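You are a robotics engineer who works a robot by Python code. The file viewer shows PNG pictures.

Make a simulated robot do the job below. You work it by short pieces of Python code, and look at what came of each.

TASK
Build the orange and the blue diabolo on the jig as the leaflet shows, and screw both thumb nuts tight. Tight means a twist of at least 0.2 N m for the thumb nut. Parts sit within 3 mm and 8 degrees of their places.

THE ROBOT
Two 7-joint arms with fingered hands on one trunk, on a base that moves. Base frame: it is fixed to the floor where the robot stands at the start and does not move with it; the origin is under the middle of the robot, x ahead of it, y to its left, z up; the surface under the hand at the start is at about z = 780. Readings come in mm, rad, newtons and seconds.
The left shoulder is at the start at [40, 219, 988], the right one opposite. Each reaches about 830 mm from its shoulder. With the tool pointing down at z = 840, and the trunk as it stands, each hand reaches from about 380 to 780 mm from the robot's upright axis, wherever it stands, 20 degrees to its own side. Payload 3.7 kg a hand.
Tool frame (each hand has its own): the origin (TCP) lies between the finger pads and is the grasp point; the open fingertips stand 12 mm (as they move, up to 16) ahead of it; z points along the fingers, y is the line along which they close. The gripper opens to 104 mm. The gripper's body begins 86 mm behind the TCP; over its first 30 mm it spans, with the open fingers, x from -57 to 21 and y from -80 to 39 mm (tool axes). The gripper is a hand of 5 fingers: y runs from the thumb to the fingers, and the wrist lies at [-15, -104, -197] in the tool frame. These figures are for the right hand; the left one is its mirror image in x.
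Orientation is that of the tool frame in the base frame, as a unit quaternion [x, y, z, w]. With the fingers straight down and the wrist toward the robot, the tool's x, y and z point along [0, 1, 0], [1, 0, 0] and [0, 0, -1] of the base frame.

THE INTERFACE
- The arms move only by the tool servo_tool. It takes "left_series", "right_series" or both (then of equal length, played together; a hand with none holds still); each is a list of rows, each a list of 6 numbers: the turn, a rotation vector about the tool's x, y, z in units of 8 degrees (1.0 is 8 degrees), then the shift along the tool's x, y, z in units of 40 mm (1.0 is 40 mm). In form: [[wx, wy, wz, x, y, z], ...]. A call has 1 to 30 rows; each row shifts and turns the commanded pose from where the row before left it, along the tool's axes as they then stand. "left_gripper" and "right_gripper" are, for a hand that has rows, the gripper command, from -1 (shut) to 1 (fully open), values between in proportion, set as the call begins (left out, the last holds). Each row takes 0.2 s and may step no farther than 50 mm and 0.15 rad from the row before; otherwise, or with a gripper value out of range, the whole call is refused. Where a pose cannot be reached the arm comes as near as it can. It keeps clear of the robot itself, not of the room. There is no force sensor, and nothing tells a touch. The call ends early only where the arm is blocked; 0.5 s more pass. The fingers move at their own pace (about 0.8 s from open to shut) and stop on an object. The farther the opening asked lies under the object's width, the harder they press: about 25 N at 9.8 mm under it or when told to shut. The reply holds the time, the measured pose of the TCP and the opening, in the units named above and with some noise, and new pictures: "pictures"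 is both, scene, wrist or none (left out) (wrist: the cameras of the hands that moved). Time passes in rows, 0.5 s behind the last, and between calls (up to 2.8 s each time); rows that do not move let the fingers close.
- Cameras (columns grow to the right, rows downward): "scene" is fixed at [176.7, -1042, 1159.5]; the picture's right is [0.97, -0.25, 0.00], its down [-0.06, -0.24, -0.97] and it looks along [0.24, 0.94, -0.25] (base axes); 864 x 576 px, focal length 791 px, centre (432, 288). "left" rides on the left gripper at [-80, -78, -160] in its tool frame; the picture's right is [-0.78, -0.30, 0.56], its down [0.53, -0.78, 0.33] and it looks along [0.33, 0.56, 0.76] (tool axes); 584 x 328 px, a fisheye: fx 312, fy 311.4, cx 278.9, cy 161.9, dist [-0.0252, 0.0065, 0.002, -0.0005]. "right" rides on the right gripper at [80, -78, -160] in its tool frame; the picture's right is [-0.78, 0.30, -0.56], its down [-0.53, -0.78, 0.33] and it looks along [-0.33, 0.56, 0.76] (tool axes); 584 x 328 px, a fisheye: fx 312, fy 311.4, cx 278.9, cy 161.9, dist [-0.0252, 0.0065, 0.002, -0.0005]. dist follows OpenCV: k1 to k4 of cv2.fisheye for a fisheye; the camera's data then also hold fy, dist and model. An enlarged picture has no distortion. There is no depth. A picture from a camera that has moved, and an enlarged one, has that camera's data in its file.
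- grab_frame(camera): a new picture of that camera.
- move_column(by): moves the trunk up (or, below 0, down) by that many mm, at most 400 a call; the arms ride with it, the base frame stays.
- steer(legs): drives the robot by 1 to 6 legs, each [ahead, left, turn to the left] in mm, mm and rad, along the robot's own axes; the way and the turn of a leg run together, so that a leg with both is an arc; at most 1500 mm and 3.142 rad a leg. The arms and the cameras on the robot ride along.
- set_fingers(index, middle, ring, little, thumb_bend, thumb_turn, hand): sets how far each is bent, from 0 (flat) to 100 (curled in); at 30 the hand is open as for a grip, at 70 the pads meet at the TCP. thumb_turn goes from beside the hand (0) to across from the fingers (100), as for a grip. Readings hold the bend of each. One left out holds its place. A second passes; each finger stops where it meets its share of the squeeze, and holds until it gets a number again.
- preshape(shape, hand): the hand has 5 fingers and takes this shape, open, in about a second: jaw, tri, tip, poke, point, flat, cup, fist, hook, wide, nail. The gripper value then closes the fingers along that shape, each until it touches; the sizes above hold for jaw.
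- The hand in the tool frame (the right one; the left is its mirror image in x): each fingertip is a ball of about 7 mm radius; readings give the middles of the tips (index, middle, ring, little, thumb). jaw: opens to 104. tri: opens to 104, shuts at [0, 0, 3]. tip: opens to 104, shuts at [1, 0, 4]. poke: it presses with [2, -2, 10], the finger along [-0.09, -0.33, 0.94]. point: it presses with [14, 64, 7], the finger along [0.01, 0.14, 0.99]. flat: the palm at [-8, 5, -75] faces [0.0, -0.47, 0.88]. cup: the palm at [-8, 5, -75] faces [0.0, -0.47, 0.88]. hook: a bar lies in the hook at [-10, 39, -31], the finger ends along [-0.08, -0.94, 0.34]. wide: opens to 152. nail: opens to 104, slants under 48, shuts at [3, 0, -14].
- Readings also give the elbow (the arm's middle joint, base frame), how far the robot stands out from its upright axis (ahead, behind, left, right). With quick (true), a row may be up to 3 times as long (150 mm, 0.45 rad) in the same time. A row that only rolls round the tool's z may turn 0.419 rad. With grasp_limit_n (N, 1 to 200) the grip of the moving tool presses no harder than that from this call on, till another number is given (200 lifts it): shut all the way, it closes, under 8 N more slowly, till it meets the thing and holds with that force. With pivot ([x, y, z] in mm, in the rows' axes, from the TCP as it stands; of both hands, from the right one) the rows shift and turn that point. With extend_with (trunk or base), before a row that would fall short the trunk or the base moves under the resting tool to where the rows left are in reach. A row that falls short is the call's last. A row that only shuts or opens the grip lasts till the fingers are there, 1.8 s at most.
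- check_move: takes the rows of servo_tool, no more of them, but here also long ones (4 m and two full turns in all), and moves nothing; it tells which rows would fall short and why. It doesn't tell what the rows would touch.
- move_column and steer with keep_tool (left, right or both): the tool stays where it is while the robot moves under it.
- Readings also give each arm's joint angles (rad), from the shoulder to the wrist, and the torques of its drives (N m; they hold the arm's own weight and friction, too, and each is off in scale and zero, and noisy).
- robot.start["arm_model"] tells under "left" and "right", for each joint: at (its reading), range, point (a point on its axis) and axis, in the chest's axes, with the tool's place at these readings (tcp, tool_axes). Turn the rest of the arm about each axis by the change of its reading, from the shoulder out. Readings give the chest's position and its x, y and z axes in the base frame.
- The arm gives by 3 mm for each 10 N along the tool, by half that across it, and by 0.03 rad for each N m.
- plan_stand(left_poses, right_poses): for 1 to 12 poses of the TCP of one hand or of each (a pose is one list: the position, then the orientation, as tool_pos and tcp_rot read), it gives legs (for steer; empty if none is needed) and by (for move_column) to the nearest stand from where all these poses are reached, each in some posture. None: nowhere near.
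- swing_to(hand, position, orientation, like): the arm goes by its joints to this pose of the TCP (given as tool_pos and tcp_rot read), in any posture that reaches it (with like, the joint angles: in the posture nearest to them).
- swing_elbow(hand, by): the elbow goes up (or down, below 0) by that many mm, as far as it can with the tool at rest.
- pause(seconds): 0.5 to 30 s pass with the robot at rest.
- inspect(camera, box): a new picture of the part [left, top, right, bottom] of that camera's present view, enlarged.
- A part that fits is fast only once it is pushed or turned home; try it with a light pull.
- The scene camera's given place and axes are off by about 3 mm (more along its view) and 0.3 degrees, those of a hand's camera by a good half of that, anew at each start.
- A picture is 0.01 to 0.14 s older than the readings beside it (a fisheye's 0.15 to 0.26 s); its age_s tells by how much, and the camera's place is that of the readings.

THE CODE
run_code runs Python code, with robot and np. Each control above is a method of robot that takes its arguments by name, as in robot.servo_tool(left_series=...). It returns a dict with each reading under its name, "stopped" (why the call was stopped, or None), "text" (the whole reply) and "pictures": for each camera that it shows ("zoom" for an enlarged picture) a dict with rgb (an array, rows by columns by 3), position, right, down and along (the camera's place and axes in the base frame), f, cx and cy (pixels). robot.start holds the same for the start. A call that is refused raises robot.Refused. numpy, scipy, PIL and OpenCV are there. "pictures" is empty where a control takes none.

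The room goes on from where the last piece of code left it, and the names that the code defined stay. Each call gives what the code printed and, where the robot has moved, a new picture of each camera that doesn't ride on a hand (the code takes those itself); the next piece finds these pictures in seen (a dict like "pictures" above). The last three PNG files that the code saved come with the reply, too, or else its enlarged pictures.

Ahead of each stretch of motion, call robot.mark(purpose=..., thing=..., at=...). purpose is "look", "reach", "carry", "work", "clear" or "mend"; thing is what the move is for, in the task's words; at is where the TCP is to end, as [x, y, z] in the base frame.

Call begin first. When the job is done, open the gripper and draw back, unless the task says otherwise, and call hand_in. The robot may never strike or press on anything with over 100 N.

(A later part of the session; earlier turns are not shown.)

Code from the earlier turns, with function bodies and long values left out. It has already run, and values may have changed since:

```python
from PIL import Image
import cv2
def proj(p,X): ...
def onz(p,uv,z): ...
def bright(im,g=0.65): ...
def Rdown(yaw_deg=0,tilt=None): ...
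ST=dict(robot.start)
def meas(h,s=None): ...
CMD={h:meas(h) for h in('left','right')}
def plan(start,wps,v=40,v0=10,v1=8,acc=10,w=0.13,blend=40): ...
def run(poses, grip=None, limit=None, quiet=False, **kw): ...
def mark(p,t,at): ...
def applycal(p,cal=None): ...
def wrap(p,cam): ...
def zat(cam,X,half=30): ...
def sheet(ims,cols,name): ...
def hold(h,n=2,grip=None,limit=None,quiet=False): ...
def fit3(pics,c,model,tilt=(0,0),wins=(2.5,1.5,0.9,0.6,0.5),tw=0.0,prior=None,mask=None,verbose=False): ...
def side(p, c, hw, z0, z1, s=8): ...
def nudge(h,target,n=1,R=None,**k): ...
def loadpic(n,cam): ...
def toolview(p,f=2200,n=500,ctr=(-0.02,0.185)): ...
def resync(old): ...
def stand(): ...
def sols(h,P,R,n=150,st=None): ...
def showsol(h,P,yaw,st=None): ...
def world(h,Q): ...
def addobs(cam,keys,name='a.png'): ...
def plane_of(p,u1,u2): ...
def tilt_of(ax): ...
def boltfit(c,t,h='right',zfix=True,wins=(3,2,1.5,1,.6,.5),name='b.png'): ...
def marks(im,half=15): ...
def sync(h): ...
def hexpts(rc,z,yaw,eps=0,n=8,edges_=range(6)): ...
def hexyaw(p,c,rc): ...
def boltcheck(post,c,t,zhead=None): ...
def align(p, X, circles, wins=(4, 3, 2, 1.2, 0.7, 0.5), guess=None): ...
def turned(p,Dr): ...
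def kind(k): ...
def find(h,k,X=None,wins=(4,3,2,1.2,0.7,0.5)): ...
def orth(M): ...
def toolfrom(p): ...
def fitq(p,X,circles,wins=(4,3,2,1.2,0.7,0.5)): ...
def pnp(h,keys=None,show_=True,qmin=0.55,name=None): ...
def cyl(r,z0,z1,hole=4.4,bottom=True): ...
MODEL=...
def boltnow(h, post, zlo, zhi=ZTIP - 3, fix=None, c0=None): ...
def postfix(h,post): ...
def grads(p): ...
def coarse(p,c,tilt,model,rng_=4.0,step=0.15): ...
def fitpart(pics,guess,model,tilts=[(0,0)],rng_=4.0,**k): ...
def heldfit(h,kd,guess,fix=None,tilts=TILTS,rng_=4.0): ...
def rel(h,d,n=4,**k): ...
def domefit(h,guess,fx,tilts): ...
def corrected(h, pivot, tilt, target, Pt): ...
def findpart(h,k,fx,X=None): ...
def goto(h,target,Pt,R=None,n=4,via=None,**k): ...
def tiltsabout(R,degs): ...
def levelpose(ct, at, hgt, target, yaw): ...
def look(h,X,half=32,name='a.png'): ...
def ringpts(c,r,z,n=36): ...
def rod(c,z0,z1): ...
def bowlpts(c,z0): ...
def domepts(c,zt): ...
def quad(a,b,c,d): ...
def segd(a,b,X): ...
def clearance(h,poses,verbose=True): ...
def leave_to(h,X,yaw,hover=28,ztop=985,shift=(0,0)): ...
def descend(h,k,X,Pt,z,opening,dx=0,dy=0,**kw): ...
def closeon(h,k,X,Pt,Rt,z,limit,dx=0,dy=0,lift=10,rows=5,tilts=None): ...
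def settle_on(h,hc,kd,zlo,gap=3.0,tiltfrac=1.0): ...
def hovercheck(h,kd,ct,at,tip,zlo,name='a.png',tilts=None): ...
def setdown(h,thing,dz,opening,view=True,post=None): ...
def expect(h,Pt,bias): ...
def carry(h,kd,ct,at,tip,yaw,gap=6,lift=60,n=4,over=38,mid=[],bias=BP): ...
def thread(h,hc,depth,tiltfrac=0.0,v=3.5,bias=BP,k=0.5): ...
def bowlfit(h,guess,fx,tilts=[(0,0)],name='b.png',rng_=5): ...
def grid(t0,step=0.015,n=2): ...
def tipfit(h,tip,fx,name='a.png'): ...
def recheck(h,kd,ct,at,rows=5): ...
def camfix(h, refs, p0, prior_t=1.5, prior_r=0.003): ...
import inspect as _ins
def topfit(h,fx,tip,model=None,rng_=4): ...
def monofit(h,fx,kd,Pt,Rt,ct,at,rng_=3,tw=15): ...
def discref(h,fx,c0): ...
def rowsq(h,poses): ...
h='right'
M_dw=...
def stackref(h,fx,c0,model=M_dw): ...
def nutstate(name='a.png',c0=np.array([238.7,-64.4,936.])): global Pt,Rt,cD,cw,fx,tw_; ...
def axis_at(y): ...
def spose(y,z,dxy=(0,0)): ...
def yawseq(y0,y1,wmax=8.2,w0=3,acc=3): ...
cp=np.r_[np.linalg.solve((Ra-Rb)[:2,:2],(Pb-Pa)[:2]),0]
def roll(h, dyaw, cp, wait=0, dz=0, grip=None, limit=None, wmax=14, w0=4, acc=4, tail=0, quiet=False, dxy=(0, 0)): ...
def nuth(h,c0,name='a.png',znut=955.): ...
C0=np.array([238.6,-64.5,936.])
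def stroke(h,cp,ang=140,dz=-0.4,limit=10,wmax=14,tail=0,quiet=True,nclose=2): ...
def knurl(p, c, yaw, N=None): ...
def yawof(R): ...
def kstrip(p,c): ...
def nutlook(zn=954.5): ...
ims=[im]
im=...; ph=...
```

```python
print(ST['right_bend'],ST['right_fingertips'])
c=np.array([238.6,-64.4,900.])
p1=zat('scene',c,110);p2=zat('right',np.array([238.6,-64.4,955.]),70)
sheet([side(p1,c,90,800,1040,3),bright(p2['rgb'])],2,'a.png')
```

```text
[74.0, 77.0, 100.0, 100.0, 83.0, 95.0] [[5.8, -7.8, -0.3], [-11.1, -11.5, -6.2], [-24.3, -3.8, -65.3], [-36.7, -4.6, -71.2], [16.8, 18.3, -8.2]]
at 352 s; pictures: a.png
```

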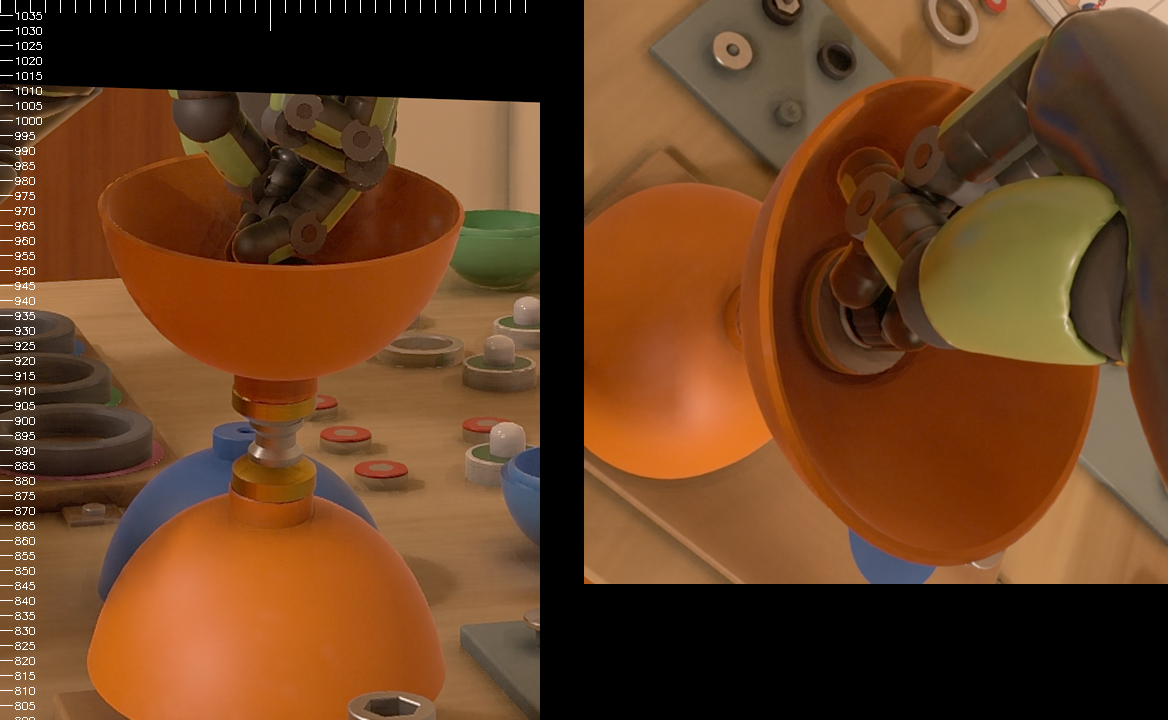

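```python
P,R=CMD[h];mark('mend','thumb nut',P+[0,0,24])
ps=[(P+[0,0,z],R) for z in (2,4,6,8,10.5,13.5,17,21,24)]
run({h:ps},limit=12)
print(ST['right_fingertips'])
hold(h,3,grip=36);print(ST['right_fingertips'])
c=np.array([238.6,-64.4,900.])
p1=zat('scene',c,110);p2=zat('right',np.array([238.6,-64.4,950.]),70)
sheet([side(p1,c,90,800,1040,3),bright(p2['rgb'])],2,'a.png')
```

```text
right t 354.2 pos [237.9 -65.6 975. ] err [-1.56 -1.45  0.11] rot err deg [ 0.06  0.1  -0.33] yaw 23.7 w 0.0 q [2.169, 0.63, -1.546, 2.086, 1.607, -1.347, 1.117] elb [104.2, -410.8, 1138.3] chest z 984.9
[[6.0, -3.5, 1.8], [-9.6, -4.5, 0.1], [-24.3, -3.8, -65.3], [-36.7, -4.6, -71.2], [17.3, 17.7, -7.6]]
right t 355.9 pos [237.8 -65.6 974.6] err [-1.66 -1.45 -0.29] rot err deg [ 0.06  0.1  -0.33] yaw 23.7 w 34.7 q [2.169, 0.63, -1.546, 2.086, 1.607, -1.347, 1.117] elb [104.2, -410.8, 1138.3] chest z 984.9
[[8.8, 25.0, 4.2], [-9.5, 24.9, 3.5], [-24.9, -7.0, -55.7], [-36.5, -8.0, -62.4], [-0.1, -25.5, 3.9]]
at 356 s; pictures: scene, a.png
```

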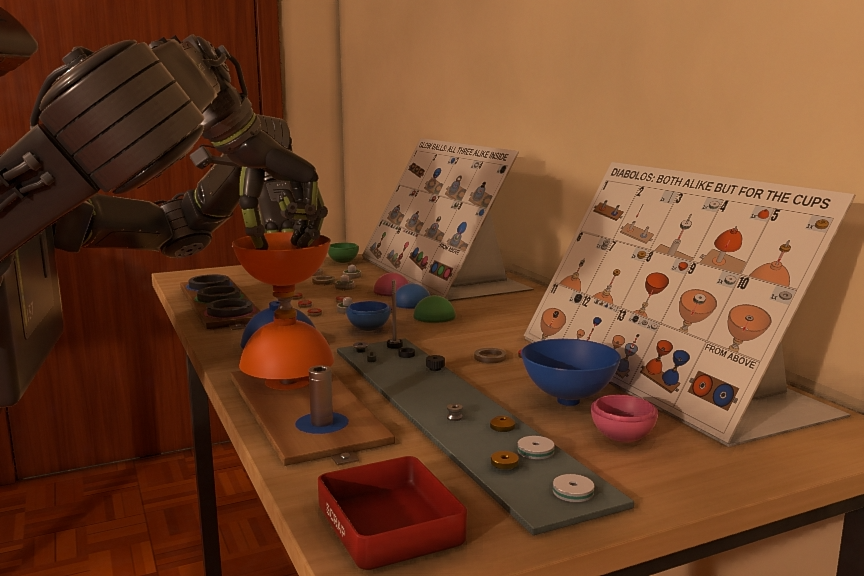

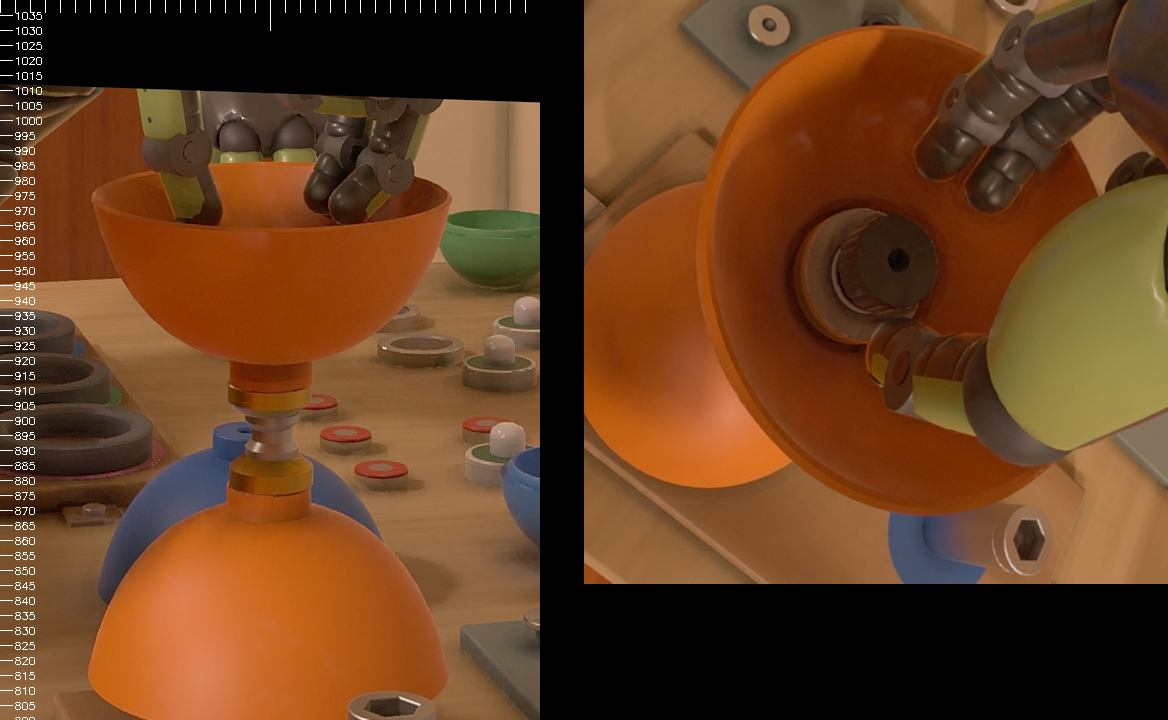

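```python
import os,glob
fs=sorted(glob.glob('*_zoom.png'),key=lambda f:int(f.split('_')[0]));print(len(fs),fs[-5:],os.getcwd())
print([f for f in os.listdir('.') if not f.endswith('_zoom.png')][-20:])
im=Image.open(fs[-1]);print(im.info, im.size)
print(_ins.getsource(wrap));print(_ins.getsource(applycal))
```

```text
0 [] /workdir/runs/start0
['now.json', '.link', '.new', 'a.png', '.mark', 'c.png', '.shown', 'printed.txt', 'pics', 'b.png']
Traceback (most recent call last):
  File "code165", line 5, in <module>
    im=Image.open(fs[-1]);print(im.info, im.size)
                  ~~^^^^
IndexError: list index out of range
at 356 s; pictures: none, as the robot has not moved
```

```python
fs=sorted(glob.glob('pics/*_zoom.png'),key=lambda f:int(os.path.basename(f).split('_')[0]));print(len(fs),fs[-5:])
im=Image.open(fs[-1]);print(im.info, im.size)
```

```text
882 ['pics/1422_zoom.png', 'pics/1425_zoom.png', 'pics/1426_zoom.png', 'pics/1430_zoom.png', 'pics/1432_zoom.png']
{} (584, 584)
at 356 s; pictures: none, as the robot has not moved
```

```python
im=Image.open(fs[-1]);im.load();print(im.info, getattr(im,'text',None))
print(sorted(os.listdir('pics'))[-8:])
sel=fs[-75:]
th=[]
for f in sel:
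    a=np.array(Image.open(f).convert('RGB'));a=cv2.resize(bright(a),(120,120)).copy();cv2.putText(a,os.path.basename(f).split('_')[0],(2,14),0,0.5,(255,255,255));th.append(a)
sheet(th,15,'a.png')
```

```text
{} {}
['995_zoom.json', '995_zoom.png', '996_scene.json', '996_scene.png', '997_zoom.json', '997_zoom.png', '998_scene.json', '998_scene.png']
at 356 s; pictures: a.png
```

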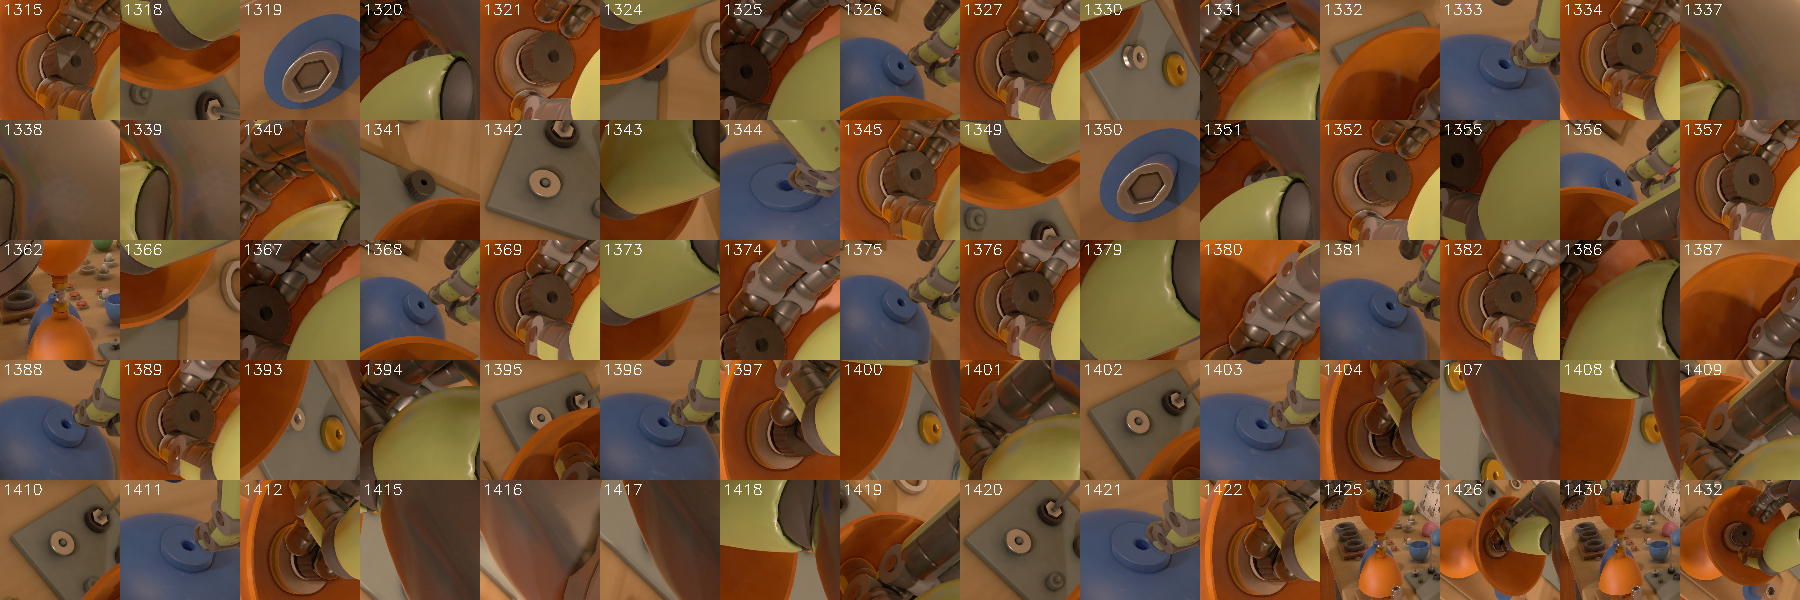

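```python
import json
def loadpic(n,cam,kind_='zoom'):
    d=json.load(open(f'pics/{n}_{kind_}.json'));d=d.get('camera',d) if 'position' not in d else d
    p={k:(np.array(v,float) if isinstance(v,list) else v) for k,v in d.items()};p['rgb']=np.array(Image.open(f'pics/{n}_{kind_}.png').convert('RGB'))
    p['cam']=cam;p['raw']={k:np.array(p[k],float) for k in('position','right','down','along')};return applycal(p)
print(json.load(open('pics/1357_zoom.json')))
from scipy.ndimage import gaussian_filter as gfl
def unwrap(p,c,r0,z0,r1,z1,n=40,a0=140,a1=380):
    a=np.radians(np.arange(a0,a1,0.15));s=np.linspace(0,1,n)[:,None];r=r0+(r1-r0)*s;z=z0+(z1-z0)*s
    X=c+np.stack([r*np.cos(a),r*np.sin(a),z+0*a],-1);uv=proj(p,X).astype(np.float32)
    im=cv2.remap(p['rgb'],uv[...,0]-.5,uv[...,1]-.5,cv2.INTER_CUBIC).astype(float).sum(2)+10
    im=np.log(im);im=gfl(im,(1.5,3))-gfl(im,(1.5,70));return np.repeat(np.clip(im*1500+128,0,255).astype(np.uint8)[...,None],3,2)
rowsD=[];rowsN=[]
for n in (1321,1327,1334,1352,1357,1369,1376,1382,1389):
    p=loadpic(n,'right');u,s=coarse(p,C0,(0,0),M_dw,5,0.1)
    cD,t,q=fit3([p],onz(p,u,936),M_dw,prior=[.02,.02,100,100,100],wins=(1.0,0.7,.5,.4))
    u,s=coarse(p,np.r_[cD[:2],954.3],(0,0),MODEL['nut'],4,0.1);c,t,q2=fit3([p],onz(p,u,954.3),MODEL['nut'],prior=[.02,.02,100,100,100],wins=(1,.7,.5,.4))
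    rowsD.append(unwrap(p,cD,12,0,18.4,0,50));rowsN.append(unwrap(p,c,12.7,-1,12.7,-10,40))
sheet(rowsD+rowsN,1,'a.png')
```

```text
{'position': [174.0, -155.4, 1111.3], 'right': [0.7166, 0.4283, 0.5505], 'down': [0.66, -0.6719, -0.3363], 'along': [0.2258, 0.6042, -0.7642], 'f': 1843.7, 'cx': 363.9, 'cy': -53.7, 'age_s': 0.203}
at 356 s; pictures: a.png
```

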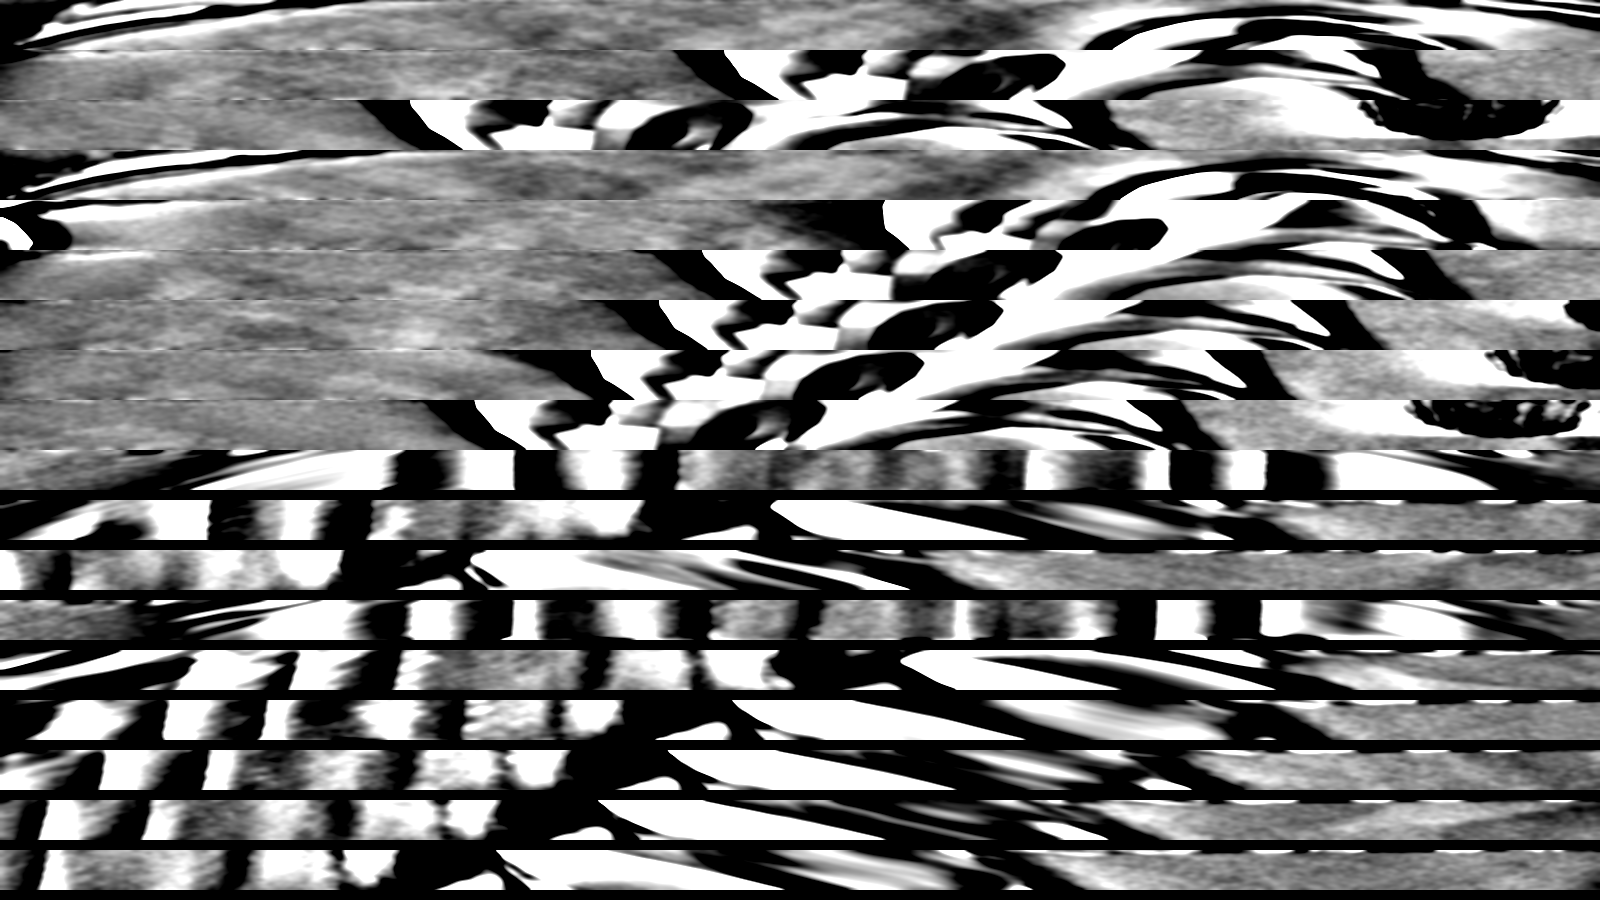

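```python
P,R=CMD[h];A=P+R@cp;Rn=Rdown(70)
Pn=A-Rn@cp-2.4*Rn[:,0];Pn[2]=950.6
mark('mend','thumb nut',Pn)
ps=plan(CMD[h],[(Pn+[0,0,14],Rn,5),(Pn,Rn)],v=7,v0=4,v1=3,acc=2,w=0.14);print(len(ps))
run({h:ps+[ps[-1]]*2})
LOG=[]
def rec(tag): LOG.append((tag,np.array(ST[h+'_joint angles']),np.array(ST[h+'_joint torques']),yawof(CMD[h][1])))
rec('free');print(ST[h+'_joint torques'])
a,ph,im=nutlook();sheet([im],1,'a.png')
```

```text
10
right t 358.4 pos [241.  -65.2 951. ] err [-0.42 -0.14  0.4 ] rot err deg [ 0.    0.   -0.39] yaw 69.6 w 35.1 q [1.88, 0.723, -1.395, 1.955, 1.883, -1.183, 0.089] elb [121.6, -435.3, 1064.1] chest z 986.3
[11.51, -0.54, 6.49, -1.82, -0.12, 0.67, 0.11]
disc [238.23 -63.57 936.  ] [0.59] nut top over disc 18.61 [0.66] side 0.08 nut in tool [ 1.85 -1.05 -2.72] w 35.1 tq7 0.11
   phase -2.6
at 358 s; pictures: scene, a.png
```

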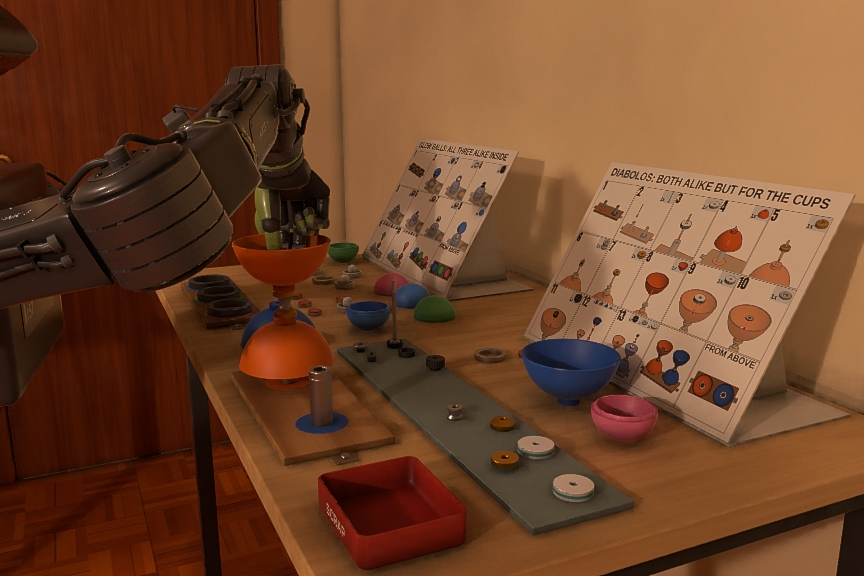

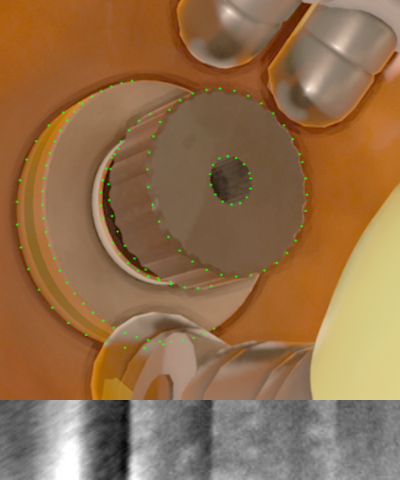

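```python
cp2=cp+[2.3,0,0]
mark('work','thumb nut',CMD[h][0])
hold(h,3,grip=0,limit=200);rec('closed');print(ST[h+'_fingertips'],ST[h+'_joint torques'])
a,ph,im=nutlook();ims=[im]
def tight_steps(n,ang=5,tmax=0.5):
    global ph,im
    slips=0
    for k in range(n):
        ph0=ph
        r=stroke(h,cp2,ang=ang,wmax=4,nclose=0,limit=200,dz=0);rec('turn')
        a,ph,im=nutlook();ims.append(im);lag=(ph-ph0+5)%15-5;print('   LAG',round(lag,1))
        ft=ST[h+'_fingertips'];slips=slips+1 if lag>0.85*ang else 0
        if ST[h+'_joint torques'][6]>tmax or r.get('stopped') or abs(ft[0][1]-ft[1][1])>5 or not -6<ft[4][0]<2 or ST[h+'_width']<12.5 or slips>=3: print('stop');break
tight_steps(3)
sheet(ims,5,'a.png')
```

```text
right t 360.3 pos [241.  -65.1 951.1] err [-0.42 -0.04  0.5 ] rot err deg [ 0.02  0.11 -0.39] yaw 69.6 w 14.7 q [1.88, 0.723, -1.395, 1.955, 1.883, -1.183, 0.089] elb [121.6, -435.3, 1064.1] chest z 986.3
[[8.8, 15.9, 3.9], [-7.8, 13.0, 2.0], [-24.9, -5.7, -63.1], [-35.6, -6.3, -69.5], [0.3, -17.1, 3.5]] [11.58, -0.47, 6.58, -1.97, -0.17, 0.67, 0.08]
disc [237.24 -63.36 936.  ] [0.66] nut top over disc 18.21 [0.56] side 0.14 nut in tool [ 2.9  -0.85 -2.61] w 14.7 tq7 0.08
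   phase 0.3
right t 361.8 pos [242.6 -64.6 950.3] err [ 1.23  0.62 -0.3 ] rot err deg [-0.25 -0.06 -0.41] yaw 64.6 w 14.6 q [1.927, 0.726, -1.435, 1.981, 1.845, -1.164, 0.202] elb [117.5, -436.0, 1076.6] chest z 986.2
   tq [12.27, -1.44, 7.45, -2.93, -0.32, 0.89, 0.16] [[8.9, 15.8, 5.1], [-9.6, 13.0, 4.2]] [0.3, -17.1, 3.5]
disc [238.31 -63.06 936.  ] [0.62] nut top over disc 18.36 [0.63] side 0.34 nut in tool [ 2.85 -0.82 -2.6 ] w 14.6 tq7 0.16
   phase 1.1
   LAG 0.8
right t 363.0 pos [239.5 -64.9 950.2] err [-1.81  0.48 -0.4 ] rot err deg [ 0.14  0.08 -0.49] yaw 59.5 w 14.0 q [1.95, 0.731, -1.449, 2.012, 1.796, -1.162, 0.326] elb [117.7, -437.7, 1081.4] chest z 986.2
   tq [12.6, -0.43, 7.15, -2.52, -0.41, 1.0, 0.19] [[8.9, 15.8, 5.1], [-9.1, 12.7, 2.7]] [0.3, -17.1, 3.5]
disc [236.42 -63.38 936.  ] [0.61] nut top over disc 17.88 [0.6] side 0.06 nut in tool [ 3.22 -0.95 -2.67] w 14.0 tq7 0.19
   phase 1.2
   LAG 0.1
right t 363.8 pos [240.7 -65.2 951.2] err [-0.53  0.34  0.6 ] rot err deg [-0.04  0.25 -0.17] yaw 54.8 w 14.3 q [1.97, 0.731, -1.464, 2.037, 1.752, -1.166, 0.438] elb [112.9, -435.9, 1082.8] chest z 986.2
   tq [12.12, -0.95, 7.37, -2.4, -0.45, 0.85, 0.18] [[10.8, 17.1, 4.2], [-10.0, 12.2, 2.6]] [-1.3, -14.4, 1.9]
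disc [237.07 -62.59 936.  ] [0.56] nut top over disc 18.18 [0.6] side 0.39 nut in tool [ 3.5   0.24 -2.26] w 14.3 tq7 0.18
   phase 6.2
   LAG 5.0
at 364 s; pictures: scene, a.png
```

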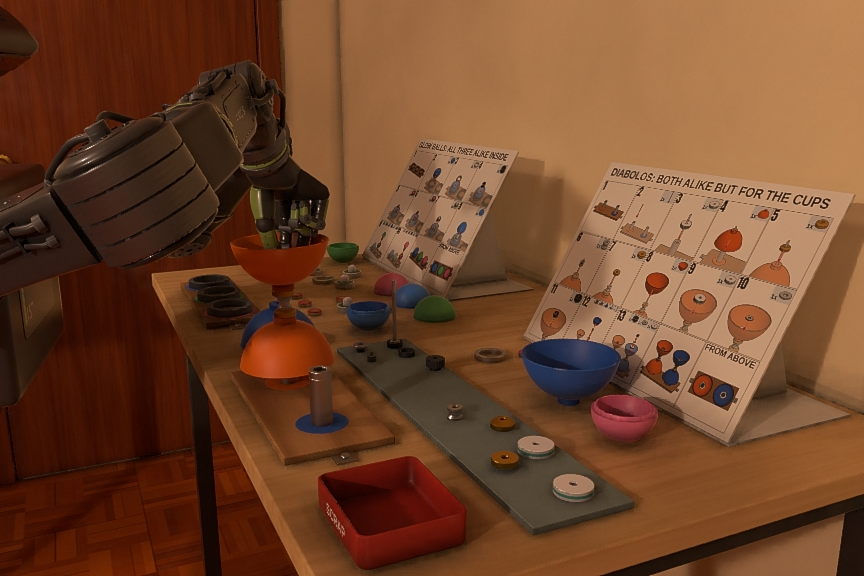

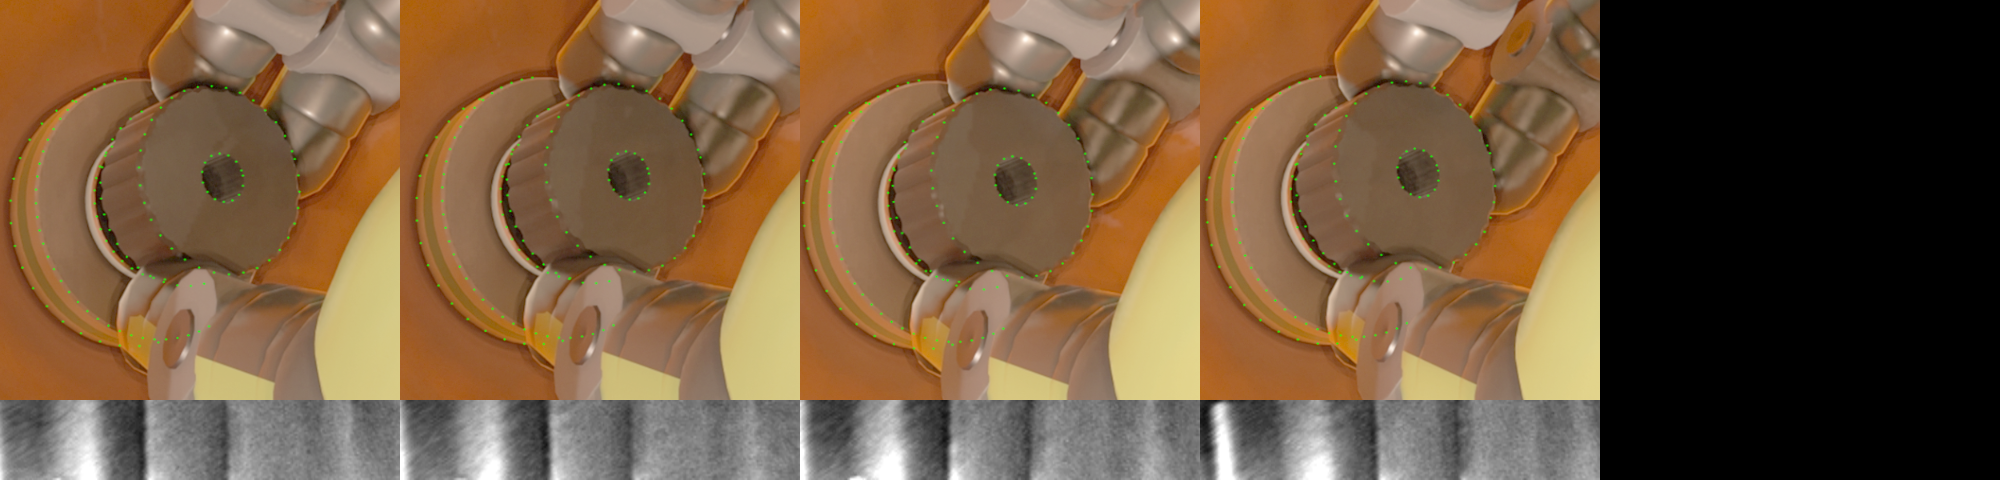

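```python
mark('mend','thumb nut',CMD[h][0])
P,R=CMD[h];A=P+R@cp2;Rn=Rdown(75);cp2=cp+[0.0,0,0]
Pn=A-Rn@cp2;Pn[2]=950.2
ps=[(P,R),(P,R)]+plan(CMD[h],[(Pn,Rn)],v=7,v0=4,v1=3,acc=2,w=0.14)
run({h:ps+[ps[-1]]*2},{h:34});rec('free');print(ST[h+'_joint torques'])
a,ph,im=nutlook();ims=[im]
```

```text
right t 367.2 pos [238.7 -62.8 949.7] err [-0.54  1.5  -0.5 ] rot err deg [-0.18  0.37 -0.4 ] yaw 74.6 w 35.1 q [1.876, 0.714, -1.396, 1.927, 1.944, -1.189, -0.023] elb [126.2, -435.5, 1068.1] chest z 986.7
[11.32, -0.43, 6.68, -1.68, -0.01, 0.63, 0.09]
disc [238.62 -63.85 936.  ] [0.53] nut top over disc 18.62 [0.64] side 0.01 nut in tool [-0.68 -0.98 -3.52] w 35.1 tq7 0.09
   phase 2.7
at 367 s; pictures: scene, 1469_zoom.png, 1470_zoom.png, 1471_zoom.png
```

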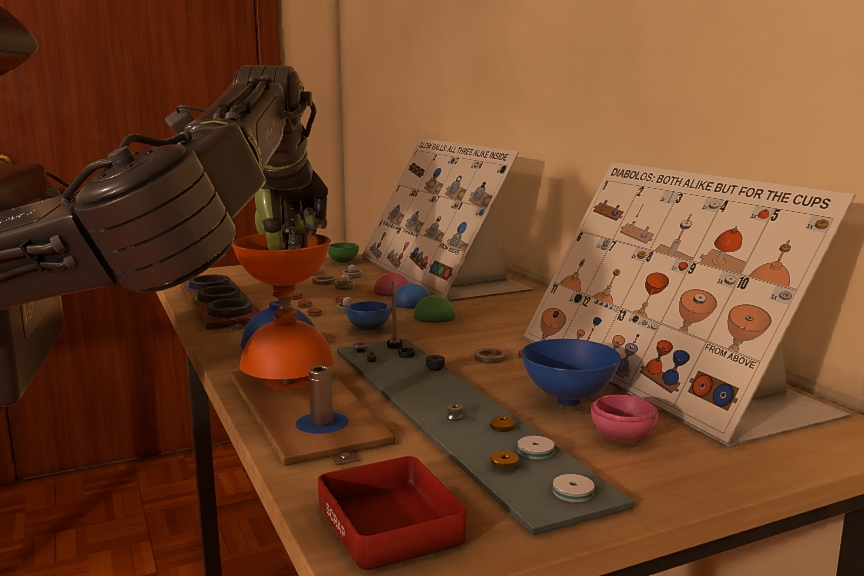

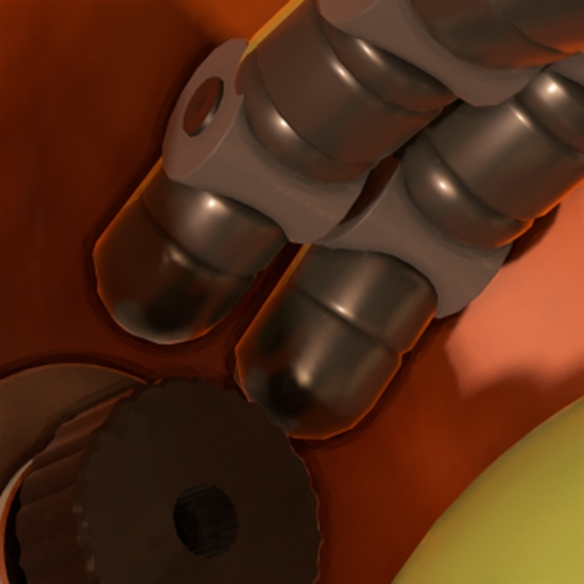

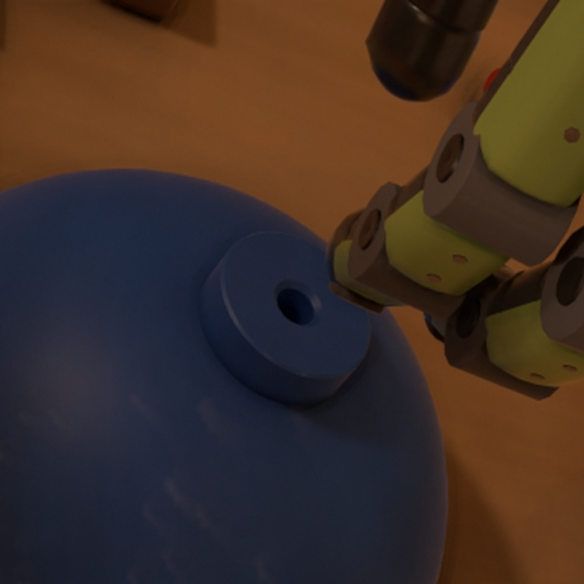

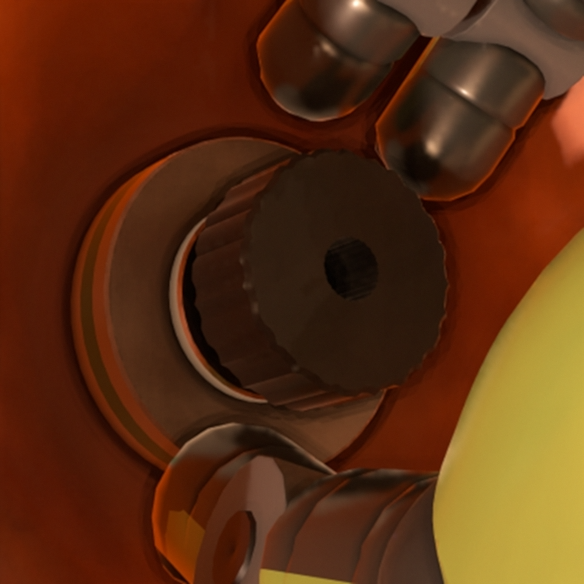

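```python
mark('work','thumb nut',CMD[h][0])
hold(h,3,grip=3,limit=200);rec('closed');print(ST[h+'_fingertips'],ST[h+'_joint torques'])
a,ph,im=nutlook();ims=[im]
def tight_steps(angs,tmax=0.5):
    global ph,im
    slips=0
    for ang in angs:
        ph0=ph
        r=roll(h,-ang,cp2,wmax=5,w0=4,acc=1,quiet=True);rec('turn');ft=ST[h+'_fingertips']
        print('yaw %.0f'%yawof(CMD[h][1]),'err',meas(h)[0]-CMD[h][0],'tq',ST[h+'_joint torques'],ft[0],ft[1],ft[4])
        a,ph,im=nutlook();ims.append(im);lag=(ph-ph0+4)%15-4;print('   LAG',round(lag,1),'of',ang)
        slips=slips+1 if lag>0.85*ang else 0
        if ST[h+'_joint torques'][6]>tmax or r.get('stopped') or abs(ft[0][1]-ft[1][1])>4.5 or not -6<ft[4][0]<2 or ST[h+'_width']<12.5 or slips>=3: print('stop');break
tight_steps([9,7,7])
sheet(ims,5,'a.png')
```

```text
right t 369.1 pos [238.5 -63.1 949.8] err [-0.74  1.2  -0.4 ] rot err deg [-0.18  0.37 -0.4 ] yaw 74.6 w 17.0 q [1.876, 0.716, -1.396, 1.927, 1.944, -1.189, -0.023] elb [126.2, -435.5, 1068.1] chest z 986.7
[[9.0, 15.7, 4.0], [-9.4, 15.4, 3.6], [-24.8, -7.2, -63.4], [-36.1, -6.8, -69.0], [-0.3, -16.2, 3.2]] [11.9, -0.75, 6.67, -1.99, -0.06, 0.72, 0.09]
disc [238.92 -63.5  936.  ] [0.55] nut top over disc 18.49 [0.53] side 0.01 nut in tool [-1.03 -0.16 -3.5 ] w 17.0 tq7 0.09
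   phase 3.8
yaw 66 err [-0.38 -0.44 -0.6 ] tq [11.68, -0.43, 6.01, -2.49, -0.42, 0.49, 0.15] [9.6, 14.6, 4.7] [-9.8, 16.9, 4.0] [-2.0, -16.2, 2.1]
disc [238.99 -63.66 936.  ] [0.63] nut top over disc 18.67 [0.46] side 0.04 nut in tool [-1.17  0.06 -4.12] w 15.5 tq7 0.15
   phase -5.3
   LAG 5.9 of 9
yaw 59 err [-0.63 -0.17 -0.6 ] tq [10.63, -1.28, 6.34, -2.89, -0.37, 0.49, 0.14] [9.6, 14.6, 4.7] [-9.2, 16.4, 3.7] [-3.2, -16.0, 1.5]
disc [239.06 -63.37 936.  ] [0.58] nut top over disc 18.55 [0.47] side 0.01 nut in tool [-1.38  0.09 -3.92] w 14.9 tq7 0.14
   phase 1.0
   LAG 6.3 of 7
yaw 52 err [-0.17 -0.29 -1.2 ] tq [11.75, -0.55, 6.73, -3.69, -0.92, 0.44, 0.29] [9.4, 14.3, 2.5] [-7.4, 17.3, 4.3] [-4.1, -15.5, 2.0]
disc [239.57 -63.55 936.  ] [0.6] nut top over disc 19.04 [0.58] side 0.02 nut in tool [-2.08 -0.04 -3.99] w 15.3 tq7 0.29
   phase 5.3
   LAG 4.3 of 7
at 372 s; pictures: scene, a.png
```

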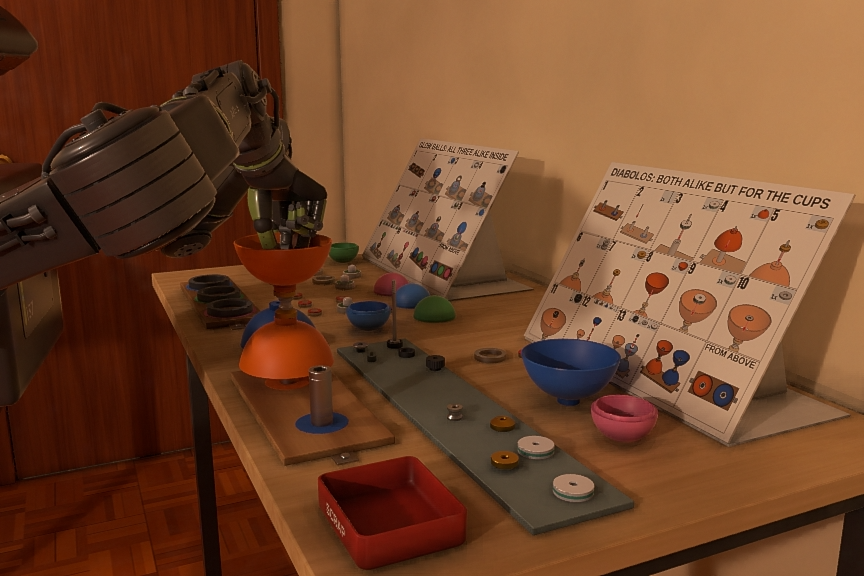

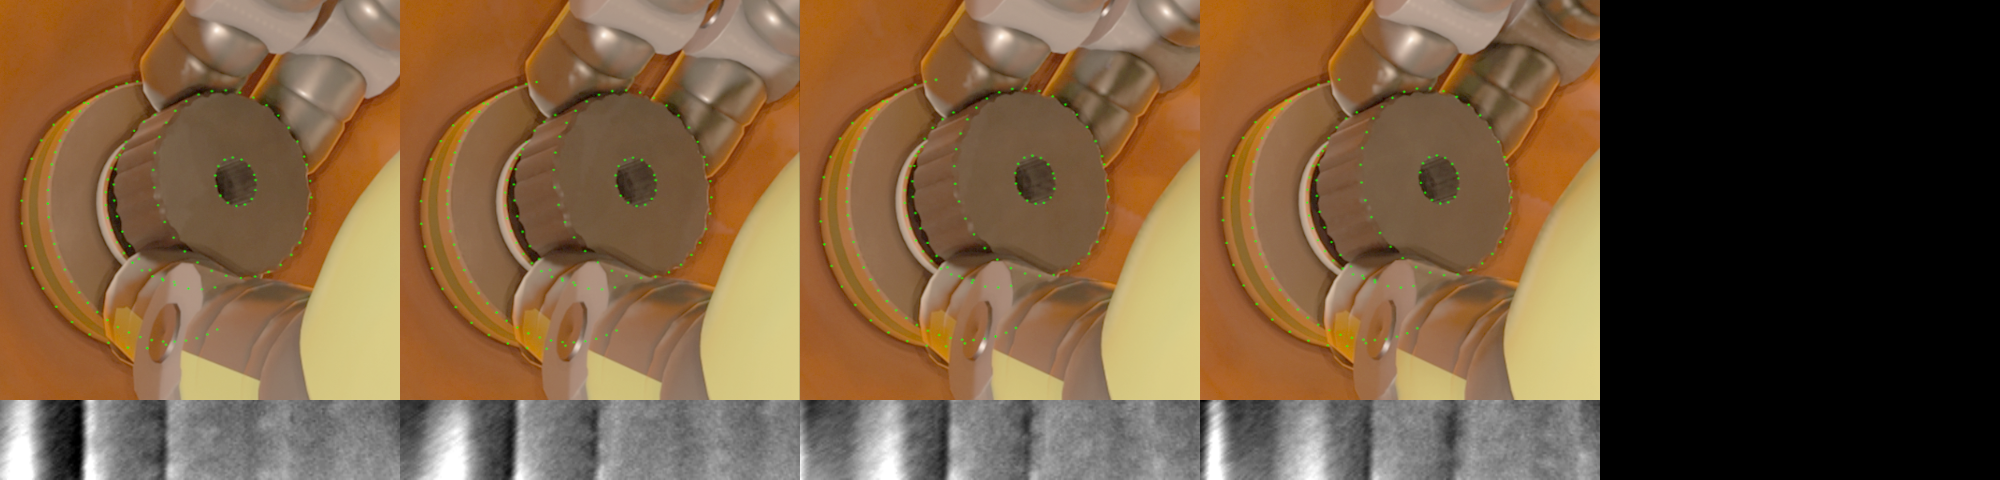

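```python
def tight_steps(angs,tmax=0.5,tx=(-8,1.5),dy=5.5):
    global ph,im
    for ang in angs:
        ph0=ph
        r=roll(h,-ang,cp2,wmax=5,w0=4,acc=1,quiet=True);rec('turn');ft=ST[h+'_fingertips']
        print('yaw %.0f'%yawof(CMD[h][1]),'err',meas(h)[0]-CMD[h][0],'tq',ST[h+'_joint torques'],ft[0],ft[1],ft[4])
        a,ph,im=nutlook();ims.append(im);lag=(ph-ph0+4)%15-4;print('   LAG',round(lag,1),'of',ang)
        if ST[h+'_joint torques'][6]>tmax or r.get('stopped') or abs(ft[0][1]-ft[1][1])>dy or not tx[0]<ft[4][0]<tx[1] or ST[h+'_width']<12.5: print('stop');break
ims=[im];tight_steps([7,7])
sheet(ims,5,'a.png')
```

```text
yaw 45 err [-0.21 -0.   -1.  ] tq [12.05, -0.3, 6.66, -4.26, -1.1, 0.53, 0.4] [9.4, 14.3, 2.5] [-7.4, 17.3, 4.3] [-4.3, -16.2, 3.4]
disc [240.23 -65.94 936.  ] [0.62] nut top over disc 18.79 [0.56] side 0.19 nut in tool [-1.99 -0.36 -4.68] w 15.4 tq7 0.4
   phase -6.9
   LAG 2.8 of 7
yaw 38 err [2.64 1.49 6.3 ] tq [7.56, -1.84, 2.99, -0.8, 0.4, -0.6, 0.09] [6.2, -2.7, -2.9] [-9.4, 0.9, -1.8] [15.2, 12.5, -6.8]
disc [239.46 -69.14 936.  ] [0.24] nut top over disc 12.29 [0.37] side 2.66 nut in tool [-7.64 -6.69  6.9 ] w 6.6 tq7 0.09
   phase -5.1
   LAG 1.8 of 7
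stop
at 376 s; pictures: scene, a.png
```

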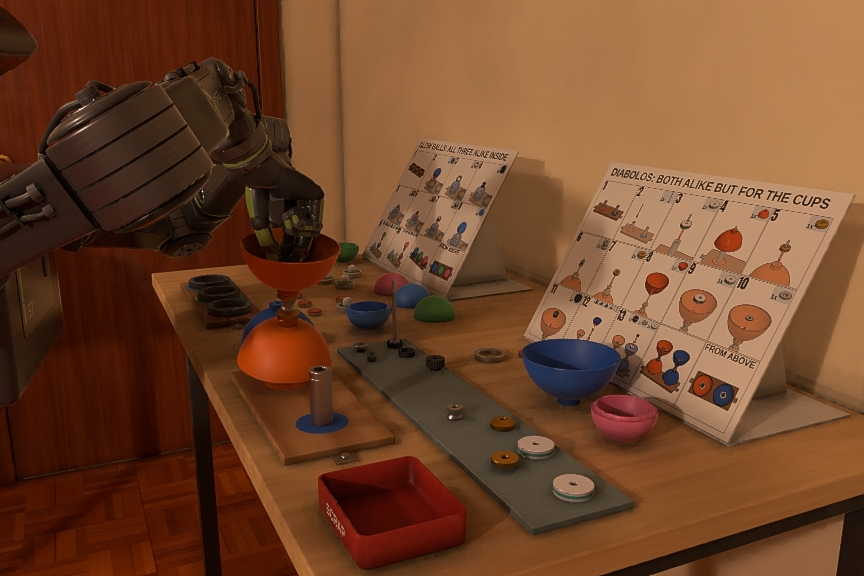

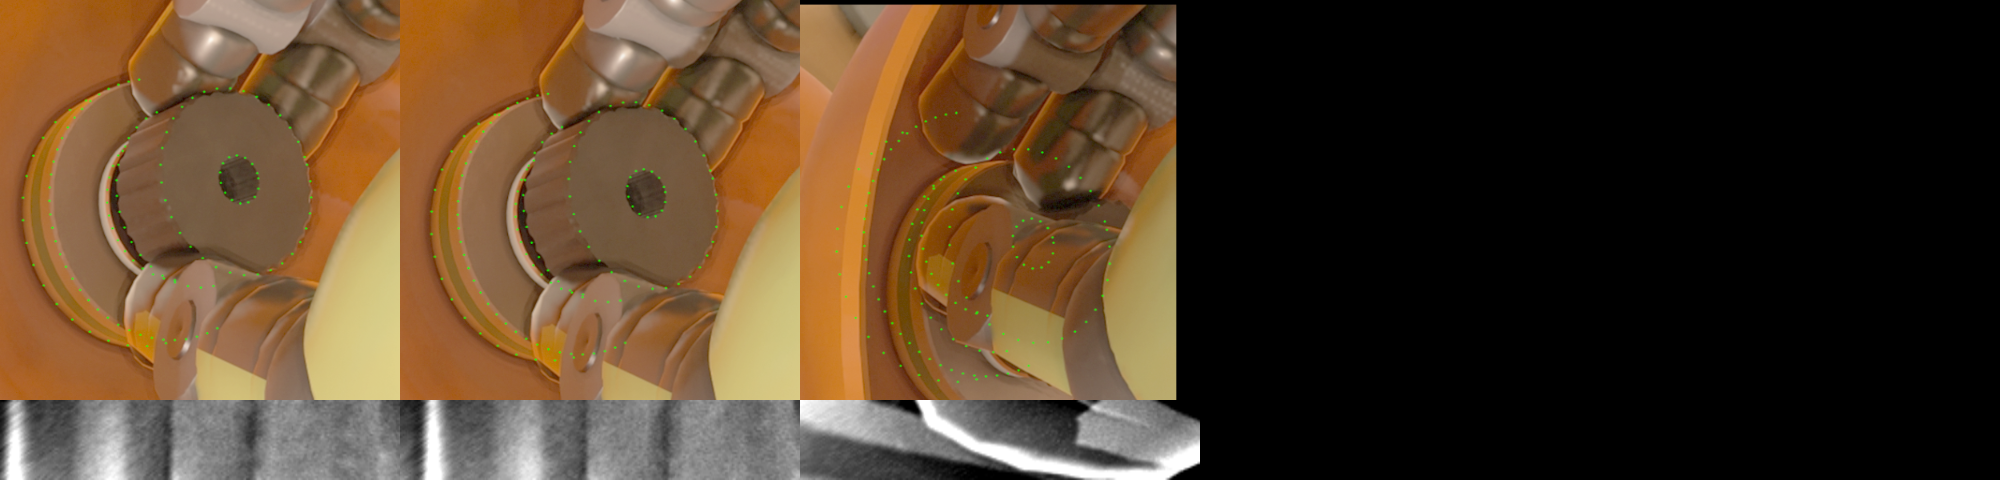

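```python
c=np.array([238.6,-64.4,900.]);i0=side(zat('scene',c,110),c,90,800,1040,3)
P,R=CMD[h];mark('mend','thumb nut',P+[0,0,26])
ps=[(P+[0,0,z],R) for z in (2.5,5,7.5,10,12.5,15,18,22,26)]
run({h:ps},limit=12)
print(ST['right_fingertips'])
p1=zat('scene',c,110);p2=zat('right',np.array([238.6,-64.4,950.]),70)
sheet([i0,side(p1,c,90,800,1040,3),bright(p2['rgb'])],3,'a.png')
```

```text
right t 382.2 pos [239.7 -65.6 975.9] err [ 0.24 -1.41 -0.3 ] rot err deg [ 0.    0.   -0.36] yaw 37.6 w 3.3 q [2.096, 0.681, -1.492, 2.054, 1.669, -1.269, 0.812] elb [111.1, -423.3, 1119.6] chest z 986.5
[[9.2, 8.8, 3.4], [-8.9, 8.2, 3.3], [-25.2, -7.9, -56.6], [-36.3, -8.9, -62.4], [0.1, -9.1, 2.7]]
at 382 s; pictures: scene, a.png
```

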